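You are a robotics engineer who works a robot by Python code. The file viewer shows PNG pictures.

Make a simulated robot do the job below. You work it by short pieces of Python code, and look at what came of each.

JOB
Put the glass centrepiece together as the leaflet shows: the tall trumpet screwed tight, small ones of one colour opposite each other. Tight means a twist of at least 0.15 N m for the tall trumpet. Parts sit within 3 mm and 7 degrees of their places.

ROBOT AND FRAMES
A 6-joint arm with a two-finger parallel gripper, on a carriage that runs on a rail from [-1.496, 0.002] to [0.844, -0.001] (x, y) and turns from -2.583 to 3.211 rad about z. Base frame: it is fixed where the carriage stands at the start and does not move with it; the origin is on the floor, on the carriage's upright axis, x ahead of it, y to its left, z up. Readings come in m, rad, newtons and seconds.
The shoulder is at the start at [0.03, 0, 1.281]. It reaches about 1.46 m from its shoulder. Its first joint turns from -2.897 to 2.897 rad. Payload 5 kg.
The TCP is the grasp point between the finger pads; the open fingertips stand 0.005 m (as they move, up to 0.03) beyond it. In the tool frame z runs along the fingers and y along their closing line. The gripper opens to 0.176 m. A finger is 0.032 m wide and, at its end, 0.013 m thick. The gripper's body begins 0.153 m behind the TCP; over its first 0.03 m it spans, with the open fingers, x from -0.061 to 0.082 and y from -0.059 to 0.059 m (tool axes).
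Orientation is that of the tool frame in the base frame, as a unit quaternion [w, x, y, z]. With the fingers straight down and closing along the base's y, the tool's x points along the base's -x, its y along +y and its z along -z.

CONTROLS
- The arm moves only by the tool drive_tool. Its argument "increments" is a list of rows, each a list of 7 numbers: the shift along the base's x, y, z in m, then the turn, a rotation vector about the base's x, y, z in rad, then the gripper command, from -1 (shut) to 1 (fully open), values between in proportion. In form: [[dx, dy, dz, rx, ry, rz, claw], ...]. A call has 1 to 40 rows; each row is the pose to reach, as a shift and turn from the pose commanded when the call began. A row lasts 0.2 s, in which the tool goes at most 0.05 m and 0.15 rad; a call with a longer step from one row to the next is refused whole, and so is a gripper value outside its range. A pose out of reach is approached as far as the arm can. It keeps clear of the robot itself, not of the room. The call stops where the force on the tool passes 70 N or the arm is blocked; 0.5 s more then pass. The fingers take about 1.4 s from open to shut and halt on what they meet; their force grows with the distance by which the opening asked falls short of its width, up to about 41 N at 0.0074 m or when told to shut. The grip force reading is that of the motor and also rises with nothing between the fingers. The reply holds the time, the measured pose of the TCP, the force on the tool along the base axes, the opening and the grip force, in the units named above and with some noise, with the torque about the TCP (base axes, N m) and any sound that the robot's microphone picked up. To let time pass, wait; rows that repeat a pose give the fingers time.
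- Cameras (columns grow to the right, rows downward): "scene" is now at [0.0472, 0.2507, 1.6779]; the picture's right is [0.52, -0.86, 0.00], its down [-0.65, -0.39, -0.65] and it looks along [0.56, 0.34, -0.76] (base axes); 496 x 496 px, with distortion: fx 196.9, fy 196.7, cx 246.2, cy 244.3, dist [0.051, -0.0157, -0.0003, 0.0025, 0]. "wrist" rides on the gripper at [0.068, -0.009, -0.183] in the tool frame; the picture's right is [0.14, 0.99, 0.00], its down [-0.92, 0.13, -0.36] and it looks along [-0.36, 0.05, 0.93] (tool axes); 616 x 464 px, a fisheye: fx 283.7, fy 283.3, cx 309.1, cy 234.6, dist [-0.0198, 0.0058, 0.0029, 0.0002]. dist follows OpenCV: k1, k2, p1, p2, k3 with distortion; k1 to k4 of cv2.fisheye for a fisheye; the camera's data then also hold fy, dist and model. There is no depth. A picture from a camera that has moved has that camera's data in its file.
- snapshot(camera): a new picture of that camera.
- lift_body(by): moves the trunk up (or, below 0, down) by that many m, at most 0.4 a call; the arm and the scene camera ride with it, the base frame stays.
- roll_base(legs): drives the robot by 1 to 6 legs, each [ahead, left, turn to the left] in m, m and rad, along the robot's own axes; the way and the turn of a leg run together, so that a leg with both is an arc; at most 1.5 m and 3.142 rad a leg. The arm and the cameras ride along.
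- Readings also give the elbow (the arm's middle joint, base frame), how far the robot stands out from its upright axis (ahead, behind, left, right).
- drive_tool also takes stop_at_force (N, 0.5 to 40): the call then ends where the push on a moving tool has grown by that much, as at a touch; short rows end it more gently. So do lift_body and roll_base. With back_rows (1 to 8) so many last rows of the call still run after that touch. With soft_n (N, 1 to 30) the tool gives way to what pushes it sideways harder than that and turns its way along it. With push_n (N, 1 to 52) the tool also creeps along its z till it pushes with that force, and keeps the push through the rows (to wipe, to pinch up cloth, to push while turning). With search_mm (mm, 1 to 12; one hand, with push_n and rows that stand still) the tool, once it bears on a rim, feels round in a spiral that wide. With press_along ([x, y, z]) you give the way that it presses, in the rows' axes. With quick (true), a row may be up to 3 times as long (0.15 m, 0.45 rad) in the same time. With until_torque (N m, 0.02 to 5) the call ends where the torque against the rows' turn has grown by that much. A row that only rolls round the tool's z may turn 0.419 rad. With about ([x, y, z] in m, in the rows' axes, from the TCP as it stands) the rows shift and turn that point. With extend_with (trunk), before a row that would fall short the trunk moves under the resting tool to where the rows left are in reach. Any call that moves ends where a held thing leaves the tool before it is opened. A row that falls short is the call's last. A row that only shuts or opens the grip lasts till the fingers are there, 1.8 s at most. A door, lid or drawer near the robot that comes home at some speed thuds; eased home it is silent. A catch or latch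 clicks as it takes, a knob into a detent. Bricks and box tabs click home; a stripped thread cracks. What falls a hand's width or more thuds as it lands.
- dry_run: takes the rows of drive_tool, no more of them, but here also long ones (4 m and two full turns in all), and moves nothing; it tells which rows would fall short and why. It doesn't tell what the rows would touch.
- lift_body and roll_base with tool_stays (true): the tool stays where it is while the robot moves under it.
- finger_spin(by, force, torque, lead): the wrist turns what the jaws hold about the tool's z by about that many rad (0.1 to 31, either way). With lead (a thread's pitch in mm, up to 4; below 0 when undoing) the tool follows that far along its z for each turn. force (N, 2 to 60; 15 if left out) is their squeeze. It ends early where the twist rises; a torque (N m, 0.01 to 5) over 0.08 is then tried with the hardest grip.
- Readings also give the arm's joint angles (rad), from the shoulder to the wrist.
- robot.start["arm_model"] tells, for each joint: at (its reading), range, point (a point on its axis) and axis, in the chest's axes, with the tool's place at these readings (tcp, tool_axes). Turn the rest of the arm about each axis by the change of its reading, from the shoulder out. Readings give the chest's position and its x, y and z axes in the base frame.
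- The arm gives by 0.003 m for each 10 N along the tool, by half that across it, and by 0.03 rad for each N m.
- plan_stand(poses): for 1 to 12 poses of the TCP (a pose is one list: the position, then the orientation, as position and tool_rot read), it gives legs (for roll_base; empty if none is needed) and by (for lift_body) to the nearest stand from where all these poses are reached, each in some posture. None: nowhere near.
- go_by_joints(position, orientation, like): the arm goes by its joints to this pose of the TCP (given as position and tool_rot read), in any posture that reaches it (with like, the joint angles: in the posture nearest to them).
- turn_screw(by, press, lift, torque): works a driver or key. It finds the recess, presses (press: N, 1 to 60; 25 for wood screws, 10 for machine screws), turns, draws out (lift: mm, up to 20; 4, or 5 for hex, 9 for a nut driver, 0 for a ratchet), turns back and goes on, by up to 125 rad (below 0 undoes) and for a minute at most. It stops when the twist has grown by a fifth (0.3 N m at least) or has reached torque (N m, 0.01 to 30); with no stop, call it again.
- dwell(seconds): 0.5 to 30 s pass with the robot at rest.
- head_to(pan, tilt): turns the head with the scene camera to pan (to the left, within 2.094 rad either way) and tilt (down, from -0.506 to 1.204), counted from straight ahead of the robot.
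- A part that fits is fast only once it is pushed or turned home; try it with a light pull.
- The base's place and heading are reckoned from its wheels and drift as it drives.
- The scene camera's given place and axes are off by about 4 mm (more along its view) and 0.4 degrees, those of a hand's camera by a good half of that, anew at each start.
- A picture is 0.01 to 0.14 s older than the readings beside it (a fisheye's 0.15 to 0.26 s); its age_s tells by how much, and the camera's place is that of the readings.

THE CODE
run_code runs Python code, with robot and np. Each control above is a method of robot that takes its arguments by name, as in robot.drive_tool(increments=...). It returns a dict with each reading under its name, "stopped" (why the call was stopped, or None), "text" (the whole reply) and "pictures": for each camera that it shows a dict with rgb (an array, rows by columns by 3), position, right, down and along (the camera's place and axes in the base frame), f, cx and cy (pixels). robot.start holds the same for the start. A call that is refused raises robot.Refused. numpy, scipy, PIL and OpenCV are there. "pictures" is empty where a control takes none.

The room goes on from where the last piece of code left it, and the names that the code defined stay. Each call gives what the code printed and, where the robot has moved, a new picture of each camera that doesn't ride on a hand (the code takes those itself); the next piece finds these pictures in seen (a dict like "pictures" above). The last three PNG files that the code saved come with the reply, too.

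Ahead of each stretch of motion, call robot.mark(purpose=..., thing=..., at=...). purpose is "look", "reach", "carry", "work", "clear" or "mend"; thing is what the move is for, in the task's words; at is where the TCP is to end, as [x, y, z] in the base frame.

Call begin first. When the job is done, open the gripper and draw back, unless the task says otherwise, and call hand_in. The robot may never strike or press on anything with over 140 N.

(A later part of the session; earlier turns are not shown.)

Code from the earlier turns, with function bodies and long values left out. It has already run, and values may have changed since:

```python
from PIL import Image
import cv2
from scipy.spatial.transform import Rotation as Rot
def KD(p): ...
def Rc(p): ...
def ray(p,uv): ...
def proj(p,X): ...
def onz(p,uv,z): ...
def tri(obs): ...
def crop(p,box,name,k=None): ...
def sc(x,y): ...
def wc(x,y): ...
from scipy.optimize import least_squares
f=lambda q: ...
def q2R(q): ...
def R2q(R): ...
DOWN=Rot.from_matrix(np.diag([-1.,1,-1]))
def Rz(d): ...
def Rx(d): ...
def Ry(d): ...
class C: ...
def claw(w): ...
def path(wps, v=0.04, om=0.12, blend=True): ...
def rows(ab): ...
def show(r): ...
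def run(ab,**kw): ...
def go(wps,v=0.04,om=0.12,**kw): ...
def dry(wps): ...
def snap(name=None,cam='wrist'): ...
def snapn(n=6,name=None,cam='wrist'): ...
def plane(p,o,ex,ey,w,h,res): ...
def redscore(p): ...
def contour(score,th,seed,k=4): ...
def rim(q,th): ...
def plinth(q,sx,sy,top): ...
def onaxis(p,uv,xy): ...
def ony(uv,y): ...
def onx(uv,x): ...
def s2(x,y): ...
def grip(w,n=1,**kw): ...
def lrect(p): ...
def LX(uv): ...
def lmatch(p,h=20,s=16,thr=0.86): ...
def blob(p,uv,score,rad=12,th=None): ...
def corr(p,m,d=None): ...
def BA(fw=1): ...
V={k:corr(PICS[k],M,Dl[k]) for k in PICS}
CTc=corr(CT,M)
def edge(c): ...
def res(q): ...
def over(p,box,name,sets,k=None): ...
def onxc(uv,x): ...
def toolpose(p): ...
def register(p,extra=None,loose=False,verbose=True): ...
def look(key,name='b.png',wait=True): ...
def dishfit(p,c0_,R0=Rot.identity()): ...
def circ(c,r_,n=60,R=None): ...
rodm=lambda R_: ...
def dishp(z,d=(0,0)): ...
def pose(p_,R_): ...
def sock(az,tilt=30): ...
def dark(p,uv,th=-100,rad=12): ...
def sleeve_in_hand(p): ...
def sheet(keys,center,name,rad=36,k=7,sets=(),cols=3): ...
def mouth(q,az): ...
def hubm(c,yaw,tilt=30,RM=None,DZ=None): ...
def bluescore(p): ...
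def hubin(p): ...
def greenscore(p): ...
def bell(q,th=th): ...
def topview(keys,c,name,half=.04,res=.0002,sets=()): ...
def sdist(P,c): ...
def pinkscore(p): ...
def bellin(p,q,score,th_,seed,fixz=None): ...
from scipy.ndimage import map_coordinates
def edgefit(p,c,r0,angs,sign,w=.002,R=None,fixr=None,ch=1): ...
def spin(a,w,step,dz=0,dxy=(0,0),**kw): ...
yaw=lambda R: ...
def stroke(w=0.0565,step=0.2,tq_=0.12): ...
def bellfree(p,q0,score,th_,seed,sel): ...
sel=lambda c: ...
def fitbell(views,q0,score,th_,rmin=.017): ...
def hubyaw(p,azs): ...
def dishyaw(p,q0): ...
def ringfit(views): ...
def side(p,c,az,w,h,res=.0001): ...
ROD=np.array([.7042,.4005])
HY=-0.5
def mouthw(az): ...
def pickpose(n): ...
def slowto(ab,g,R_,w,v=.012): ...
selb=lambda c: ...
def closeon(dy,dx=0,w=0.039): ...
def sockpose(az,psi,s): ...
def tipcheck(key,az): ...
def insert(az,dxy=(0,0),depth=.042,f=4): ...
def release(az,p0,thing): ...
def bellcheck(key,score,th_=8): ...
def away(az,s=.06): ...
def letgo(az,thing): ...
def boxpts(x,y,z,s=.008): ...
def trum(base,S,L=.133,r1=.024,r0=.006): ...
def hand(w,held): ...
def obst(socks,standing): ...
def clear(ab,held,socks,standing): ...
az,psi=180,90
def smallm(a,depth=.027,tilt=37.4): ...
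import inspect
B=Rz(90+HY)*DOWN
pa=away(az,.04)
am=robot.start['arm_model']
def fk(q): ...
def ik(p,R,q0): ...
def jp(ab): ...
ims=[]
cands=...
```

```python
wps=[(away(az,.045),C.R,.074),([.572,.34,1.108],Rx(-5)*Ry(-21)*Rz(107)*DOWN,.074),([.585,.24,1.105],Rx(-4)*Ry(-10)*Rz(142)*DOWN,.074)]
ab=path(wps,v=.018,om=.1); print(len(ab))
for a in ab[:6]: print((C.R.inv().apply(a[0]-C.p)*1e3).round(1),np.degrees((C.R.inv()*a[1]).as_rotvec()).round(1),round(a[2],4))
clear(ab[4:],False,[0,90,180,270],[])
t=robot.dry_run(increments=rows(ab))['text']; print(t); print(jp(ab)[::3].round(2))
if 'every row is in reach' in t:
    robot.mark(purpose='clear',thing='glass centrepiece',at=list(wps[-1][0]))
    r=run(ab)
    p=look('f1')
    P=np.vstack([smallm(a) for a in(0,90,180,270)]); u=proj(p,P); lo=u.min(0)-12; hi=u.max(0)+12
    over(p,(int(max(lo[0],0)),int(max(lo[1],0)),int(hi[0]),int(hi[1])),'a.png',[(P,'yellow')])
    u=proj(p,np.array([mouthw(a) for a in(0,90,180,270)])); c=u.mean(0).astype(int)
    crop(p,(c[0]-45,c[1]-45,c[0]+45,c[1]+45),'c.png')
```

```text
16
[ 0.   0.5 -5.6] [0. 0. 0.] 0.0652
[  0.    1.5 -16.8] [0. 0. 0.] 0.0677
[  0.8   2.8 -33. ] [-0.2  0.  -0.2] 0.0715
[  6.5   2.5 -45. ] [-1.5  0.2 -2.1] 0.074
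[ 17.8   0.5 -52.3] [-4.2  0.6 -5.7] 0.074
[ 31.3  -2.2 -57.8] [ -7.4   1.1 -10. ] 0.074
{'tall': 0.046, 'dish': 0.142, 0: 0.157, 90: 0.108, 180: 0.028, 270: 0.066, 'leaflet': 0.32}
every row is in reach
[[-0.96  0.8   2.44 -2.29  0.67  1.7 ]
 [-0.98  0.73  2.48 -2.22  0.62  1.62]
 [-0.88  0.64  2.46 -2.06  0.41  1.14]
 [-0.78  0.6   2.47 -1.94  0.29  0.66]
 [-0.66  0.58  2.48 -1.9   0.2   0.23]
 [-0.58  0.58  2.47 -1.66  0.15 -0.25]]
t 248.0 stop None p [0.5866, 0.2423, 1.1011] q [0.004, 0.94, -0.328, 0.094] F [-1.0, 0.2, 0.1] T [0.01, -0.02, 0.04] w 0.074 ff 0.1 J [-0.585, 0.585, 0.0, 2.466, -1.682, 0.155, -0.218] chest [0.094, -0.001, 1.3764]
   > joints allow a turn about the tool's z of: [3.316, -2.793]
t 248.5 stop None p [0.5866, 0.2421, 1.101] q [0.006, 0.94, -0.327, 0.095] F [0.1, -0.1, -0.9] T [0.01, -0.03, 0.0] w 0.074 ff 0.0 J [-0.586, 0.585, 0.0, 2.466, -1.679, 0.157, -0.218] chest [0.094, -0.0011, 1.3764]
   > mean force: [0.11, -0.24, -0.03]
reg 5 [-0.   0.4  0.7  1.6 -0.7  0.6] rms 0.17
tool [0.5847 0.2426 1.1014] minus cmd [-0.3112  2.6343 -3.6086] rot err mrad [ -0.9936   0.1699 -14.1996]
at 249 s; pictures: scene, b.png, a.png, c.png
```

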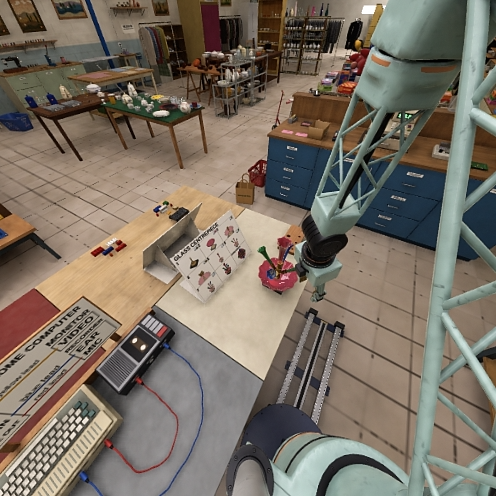

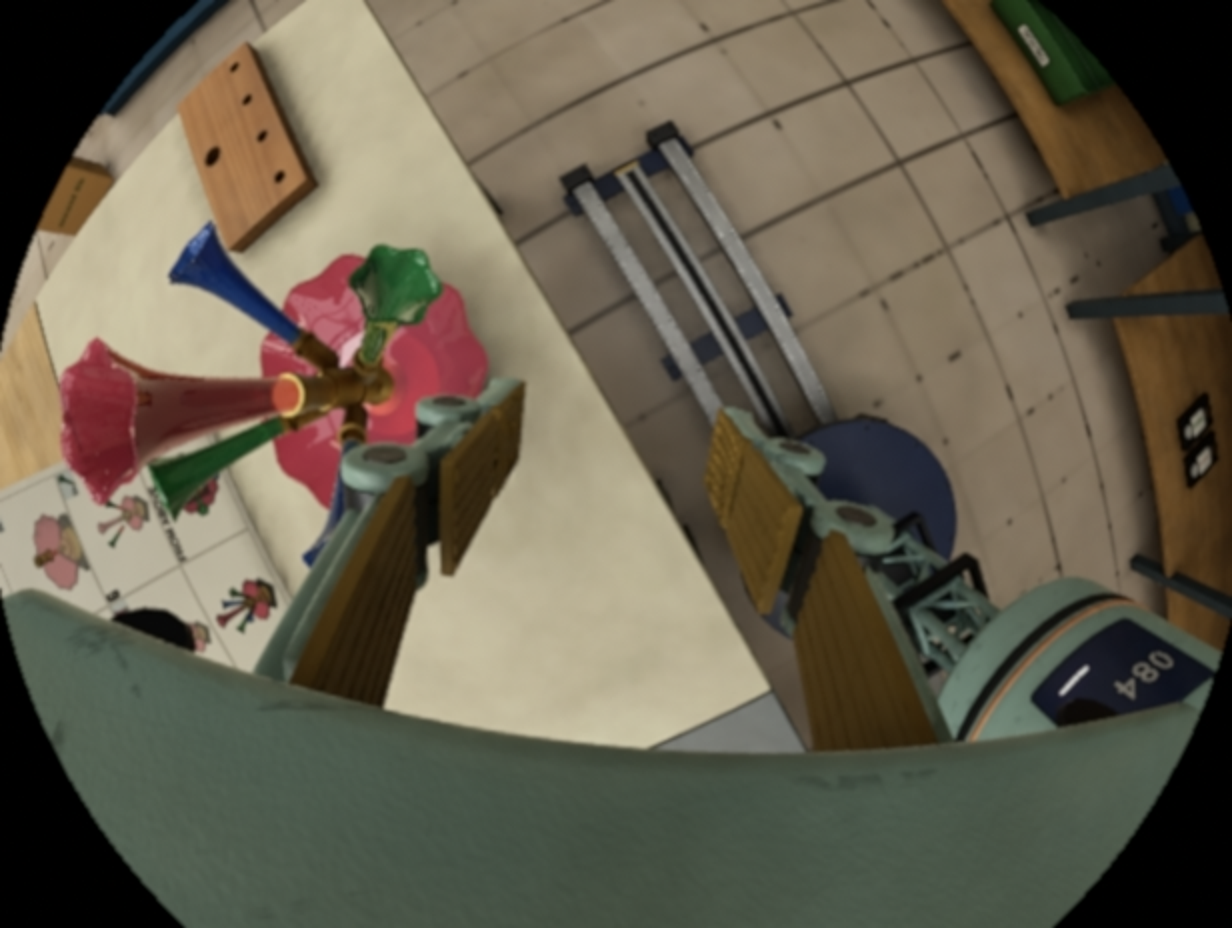

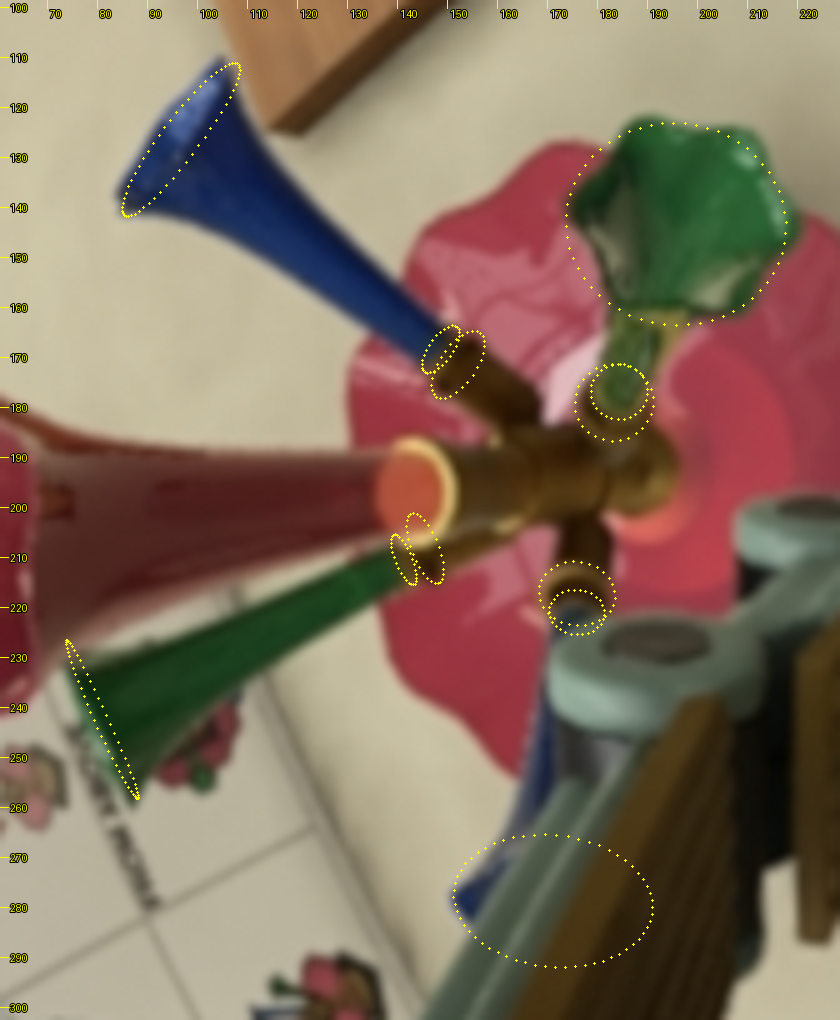

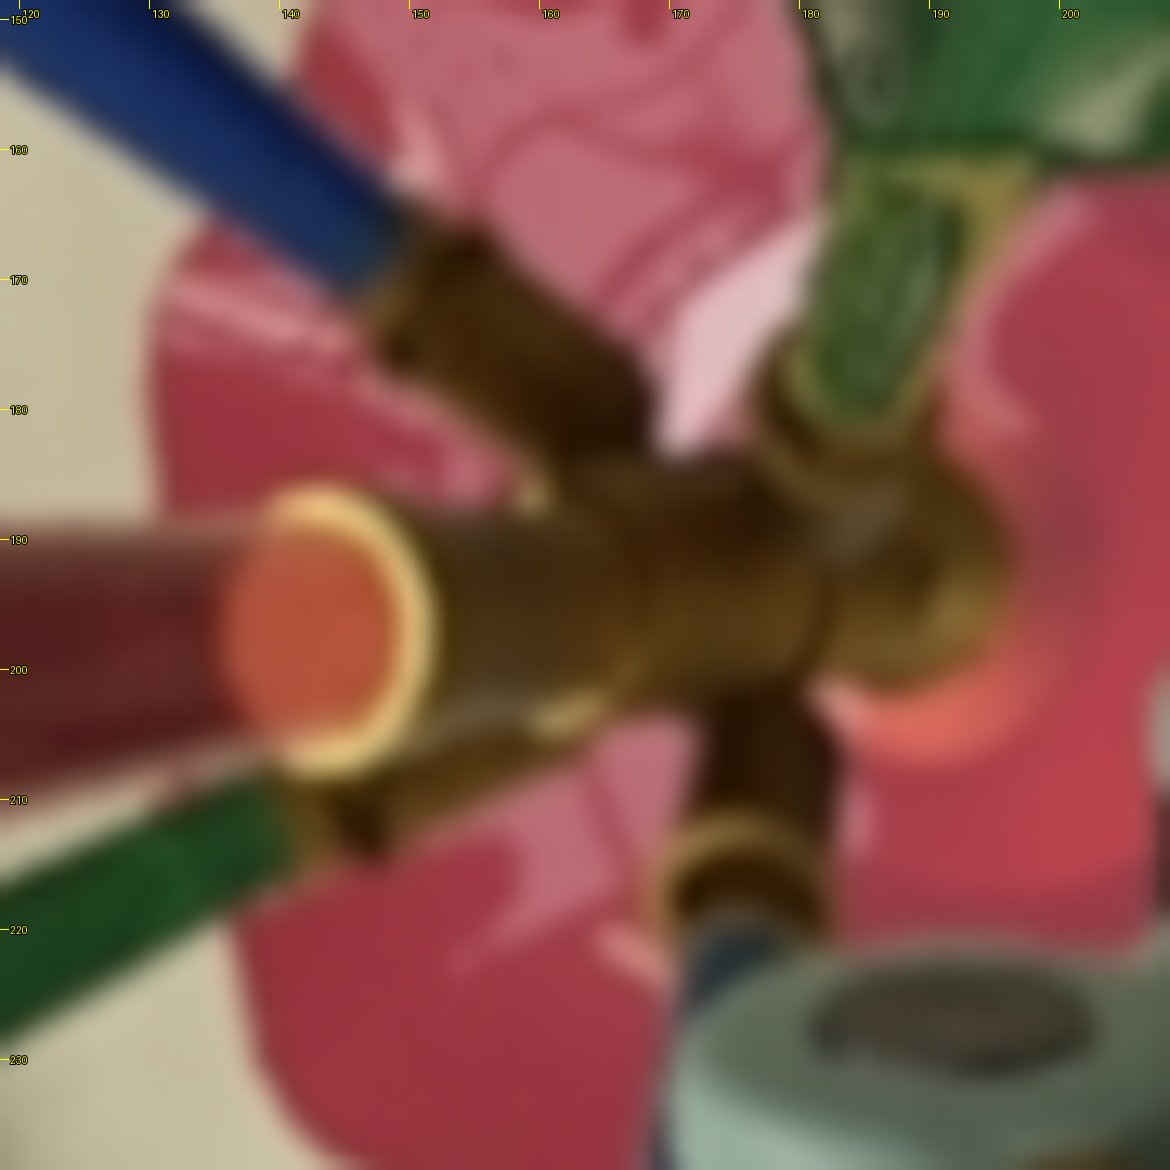

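```python
def rect(p,a,s0=-.03,s1=.12,h=.03,k=8000):
    S=sock(a+HY,37); d=S.apply([0,0,1]); m=mouthw(a); v=np.array(p['position'])-(m+.05*d); n=np.cross(d,v); n/=np.linalg.norm(n)
    ss=np.arange(s0,s1,1/k); tt=np.arange(-h,h,1/k)
    X=m+ss[None,:,None]*d+tt[:,None,None]*n
    u=proj(p,X.reshape(-1,3)).reshape(len(tt),len(ss),2).astype(np.float32)
    im=cv2.remap(p['rgb'].astype(np.float32),u[...,0],u[...,1],cv2.INTER_CUBIC)
    im=(255*(np.clip(im,0,255)/255)**.7).astype(np.uint8)
    for s in np.arange(-.02,.116,.005):
        x=int((s-s0)*k); cv2.line(im,(x,0),(x,25 if round(s*1e3)%10==0 else 12),(255,255,0),1)
        if round(s*1e3)%10==0: cv2.putText(im,str(round(s*1e3)),(x-8,40),0,.45,(255,255,0),1)
    for s in(0,.007,.105):
        x=int((s-s0)*k); im[::8,x]=(255,255,255)
    print(a,'view angle to axis',np.degrees(np.arccos(v@d/np.linalg.norm(v))).round(1))
    return im
p=V['f1']
Image.fromarray(np.vstack([rect(p,0),rect(p,90)])).save('a.png')
# ferrule top on the camera-facing side
for key,a in[('f1',0),('f1',90),('b1e',270),('b1e',90)]:
    p=V[key]; S=sock(a+HY,37); d=S.apply([0,0,1]); m=mouthw(a); v=np.array(p['position'])-m; n=v-(v@d)*d; n/=np.linalg.norm(n)
    ss=np.arange(.001,.018,.0002); u=proj(p,m+ss[:,None]*d+.0065*n)
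    col=np.array([map_coordinates(p['rgb'][...,c].astype(float),[u[:,1],u[:,0]],order=3) for c in range(3)]).T
    y=col[:,0]-(col[:,2] if a in(0,180) else col[:,1]); hi=y[:25].max(); lo=y[-15:].mean()
    i=np.argmax((y<(hi+lo)/2)&(np.arange(len(y))>np.argmax(y[:25]))); print(key,a,'ferrule top over mouth, mm',round(ss[i]*1e3,1))
s=robot.snapshot(camera='scene')['pictures']['scene']; crop(s,(240,215,340,315),'c.png')
```

```text
0 view angle to axis 68.4
90 view angle to axis 77.0
f1 0 ferrule top over mouth, mm 11.0
f1 90 ferrule top over mouth, mm 11.8
b1e 270 ferrule top over mouth, mm 10.8
b1e 90 ferrule top over mouth, mm 11.8
at 249 s; pictures: a.png, c.png
```

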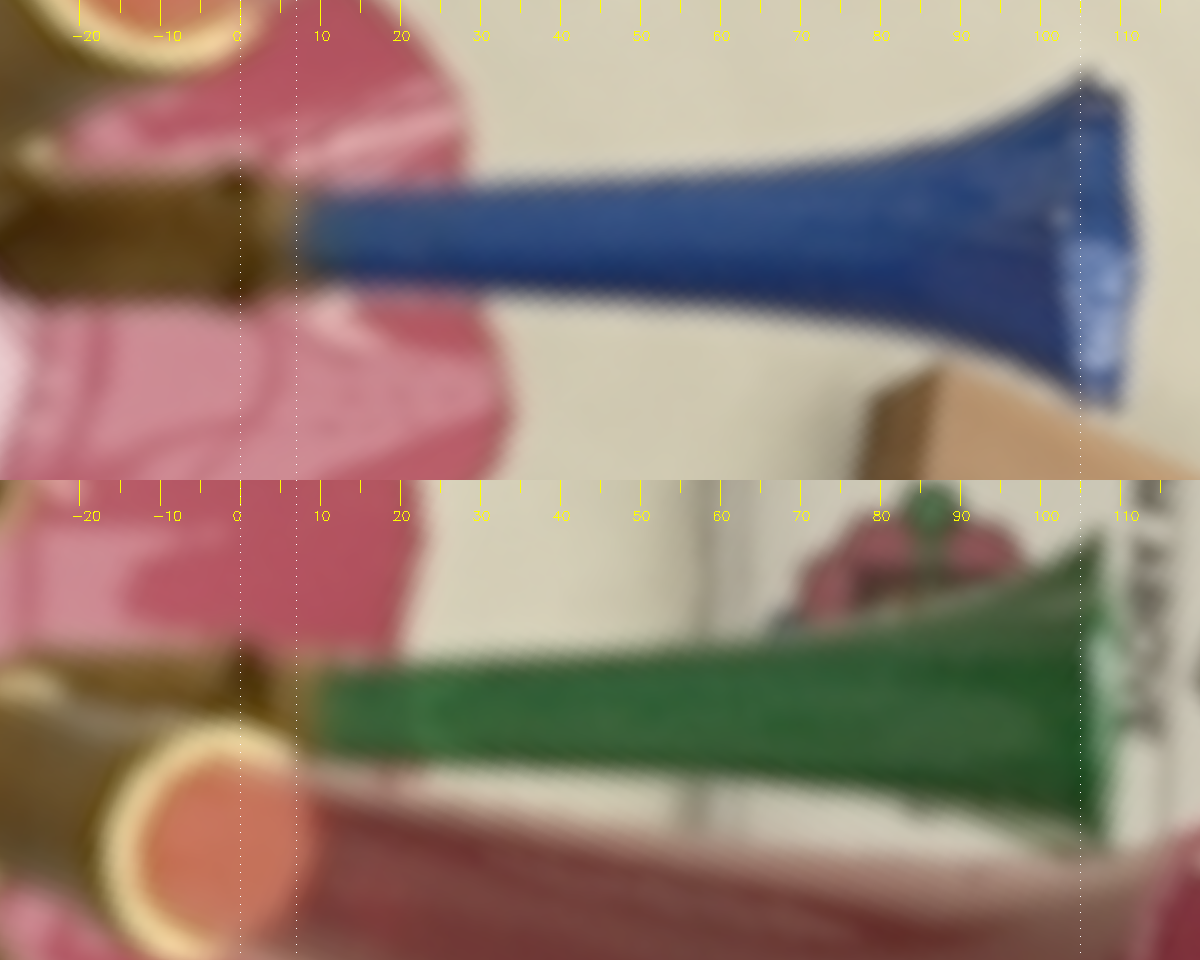

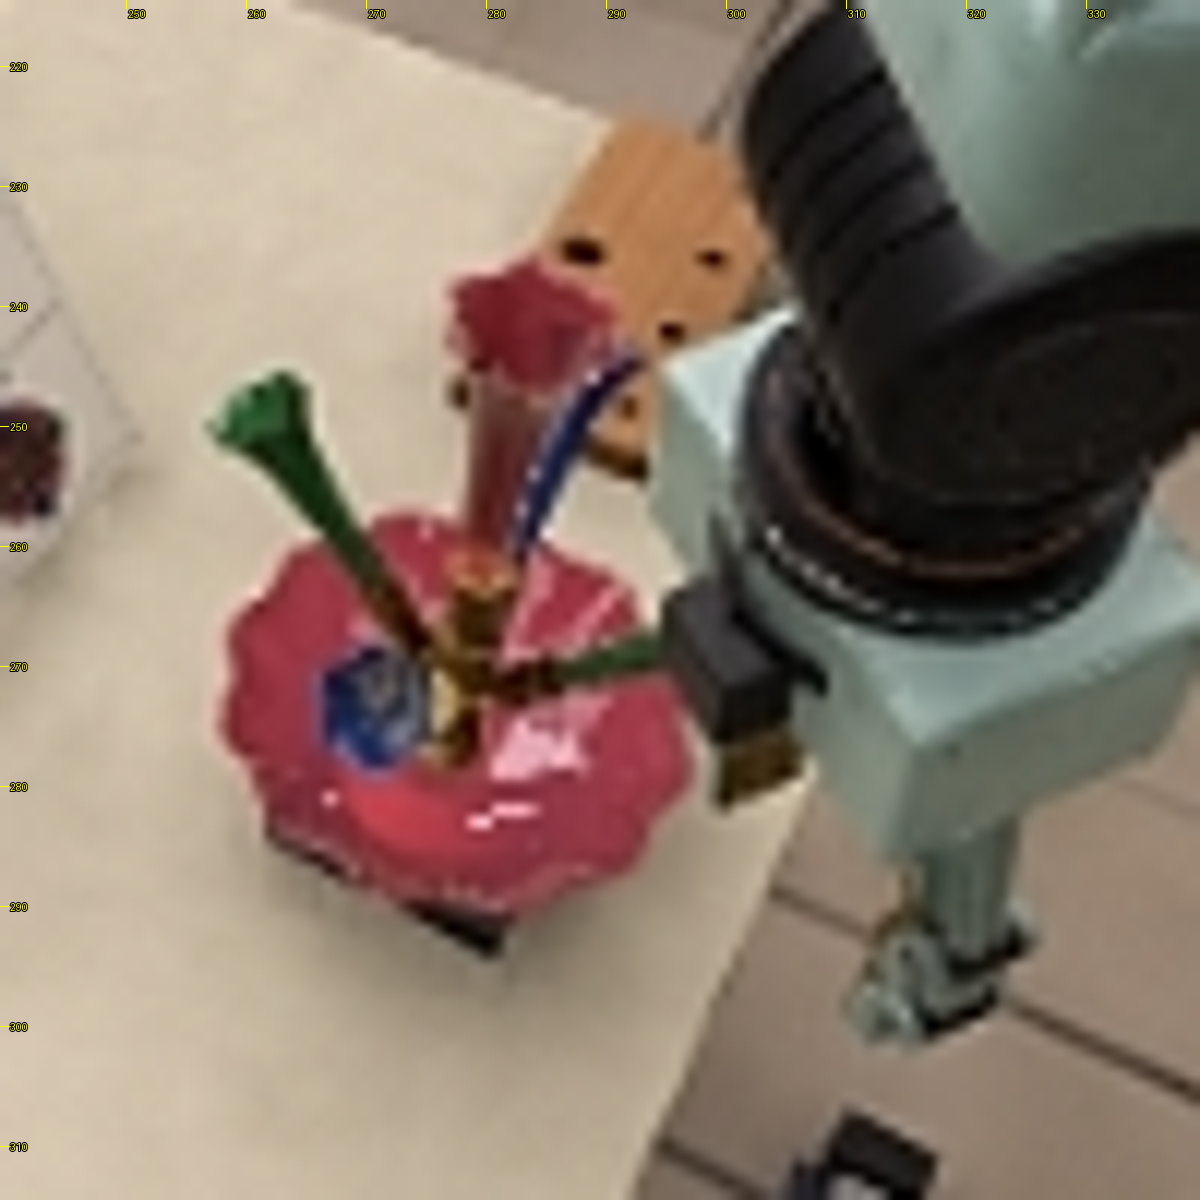

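Request:
hand_in()

```text
Handed in.
```

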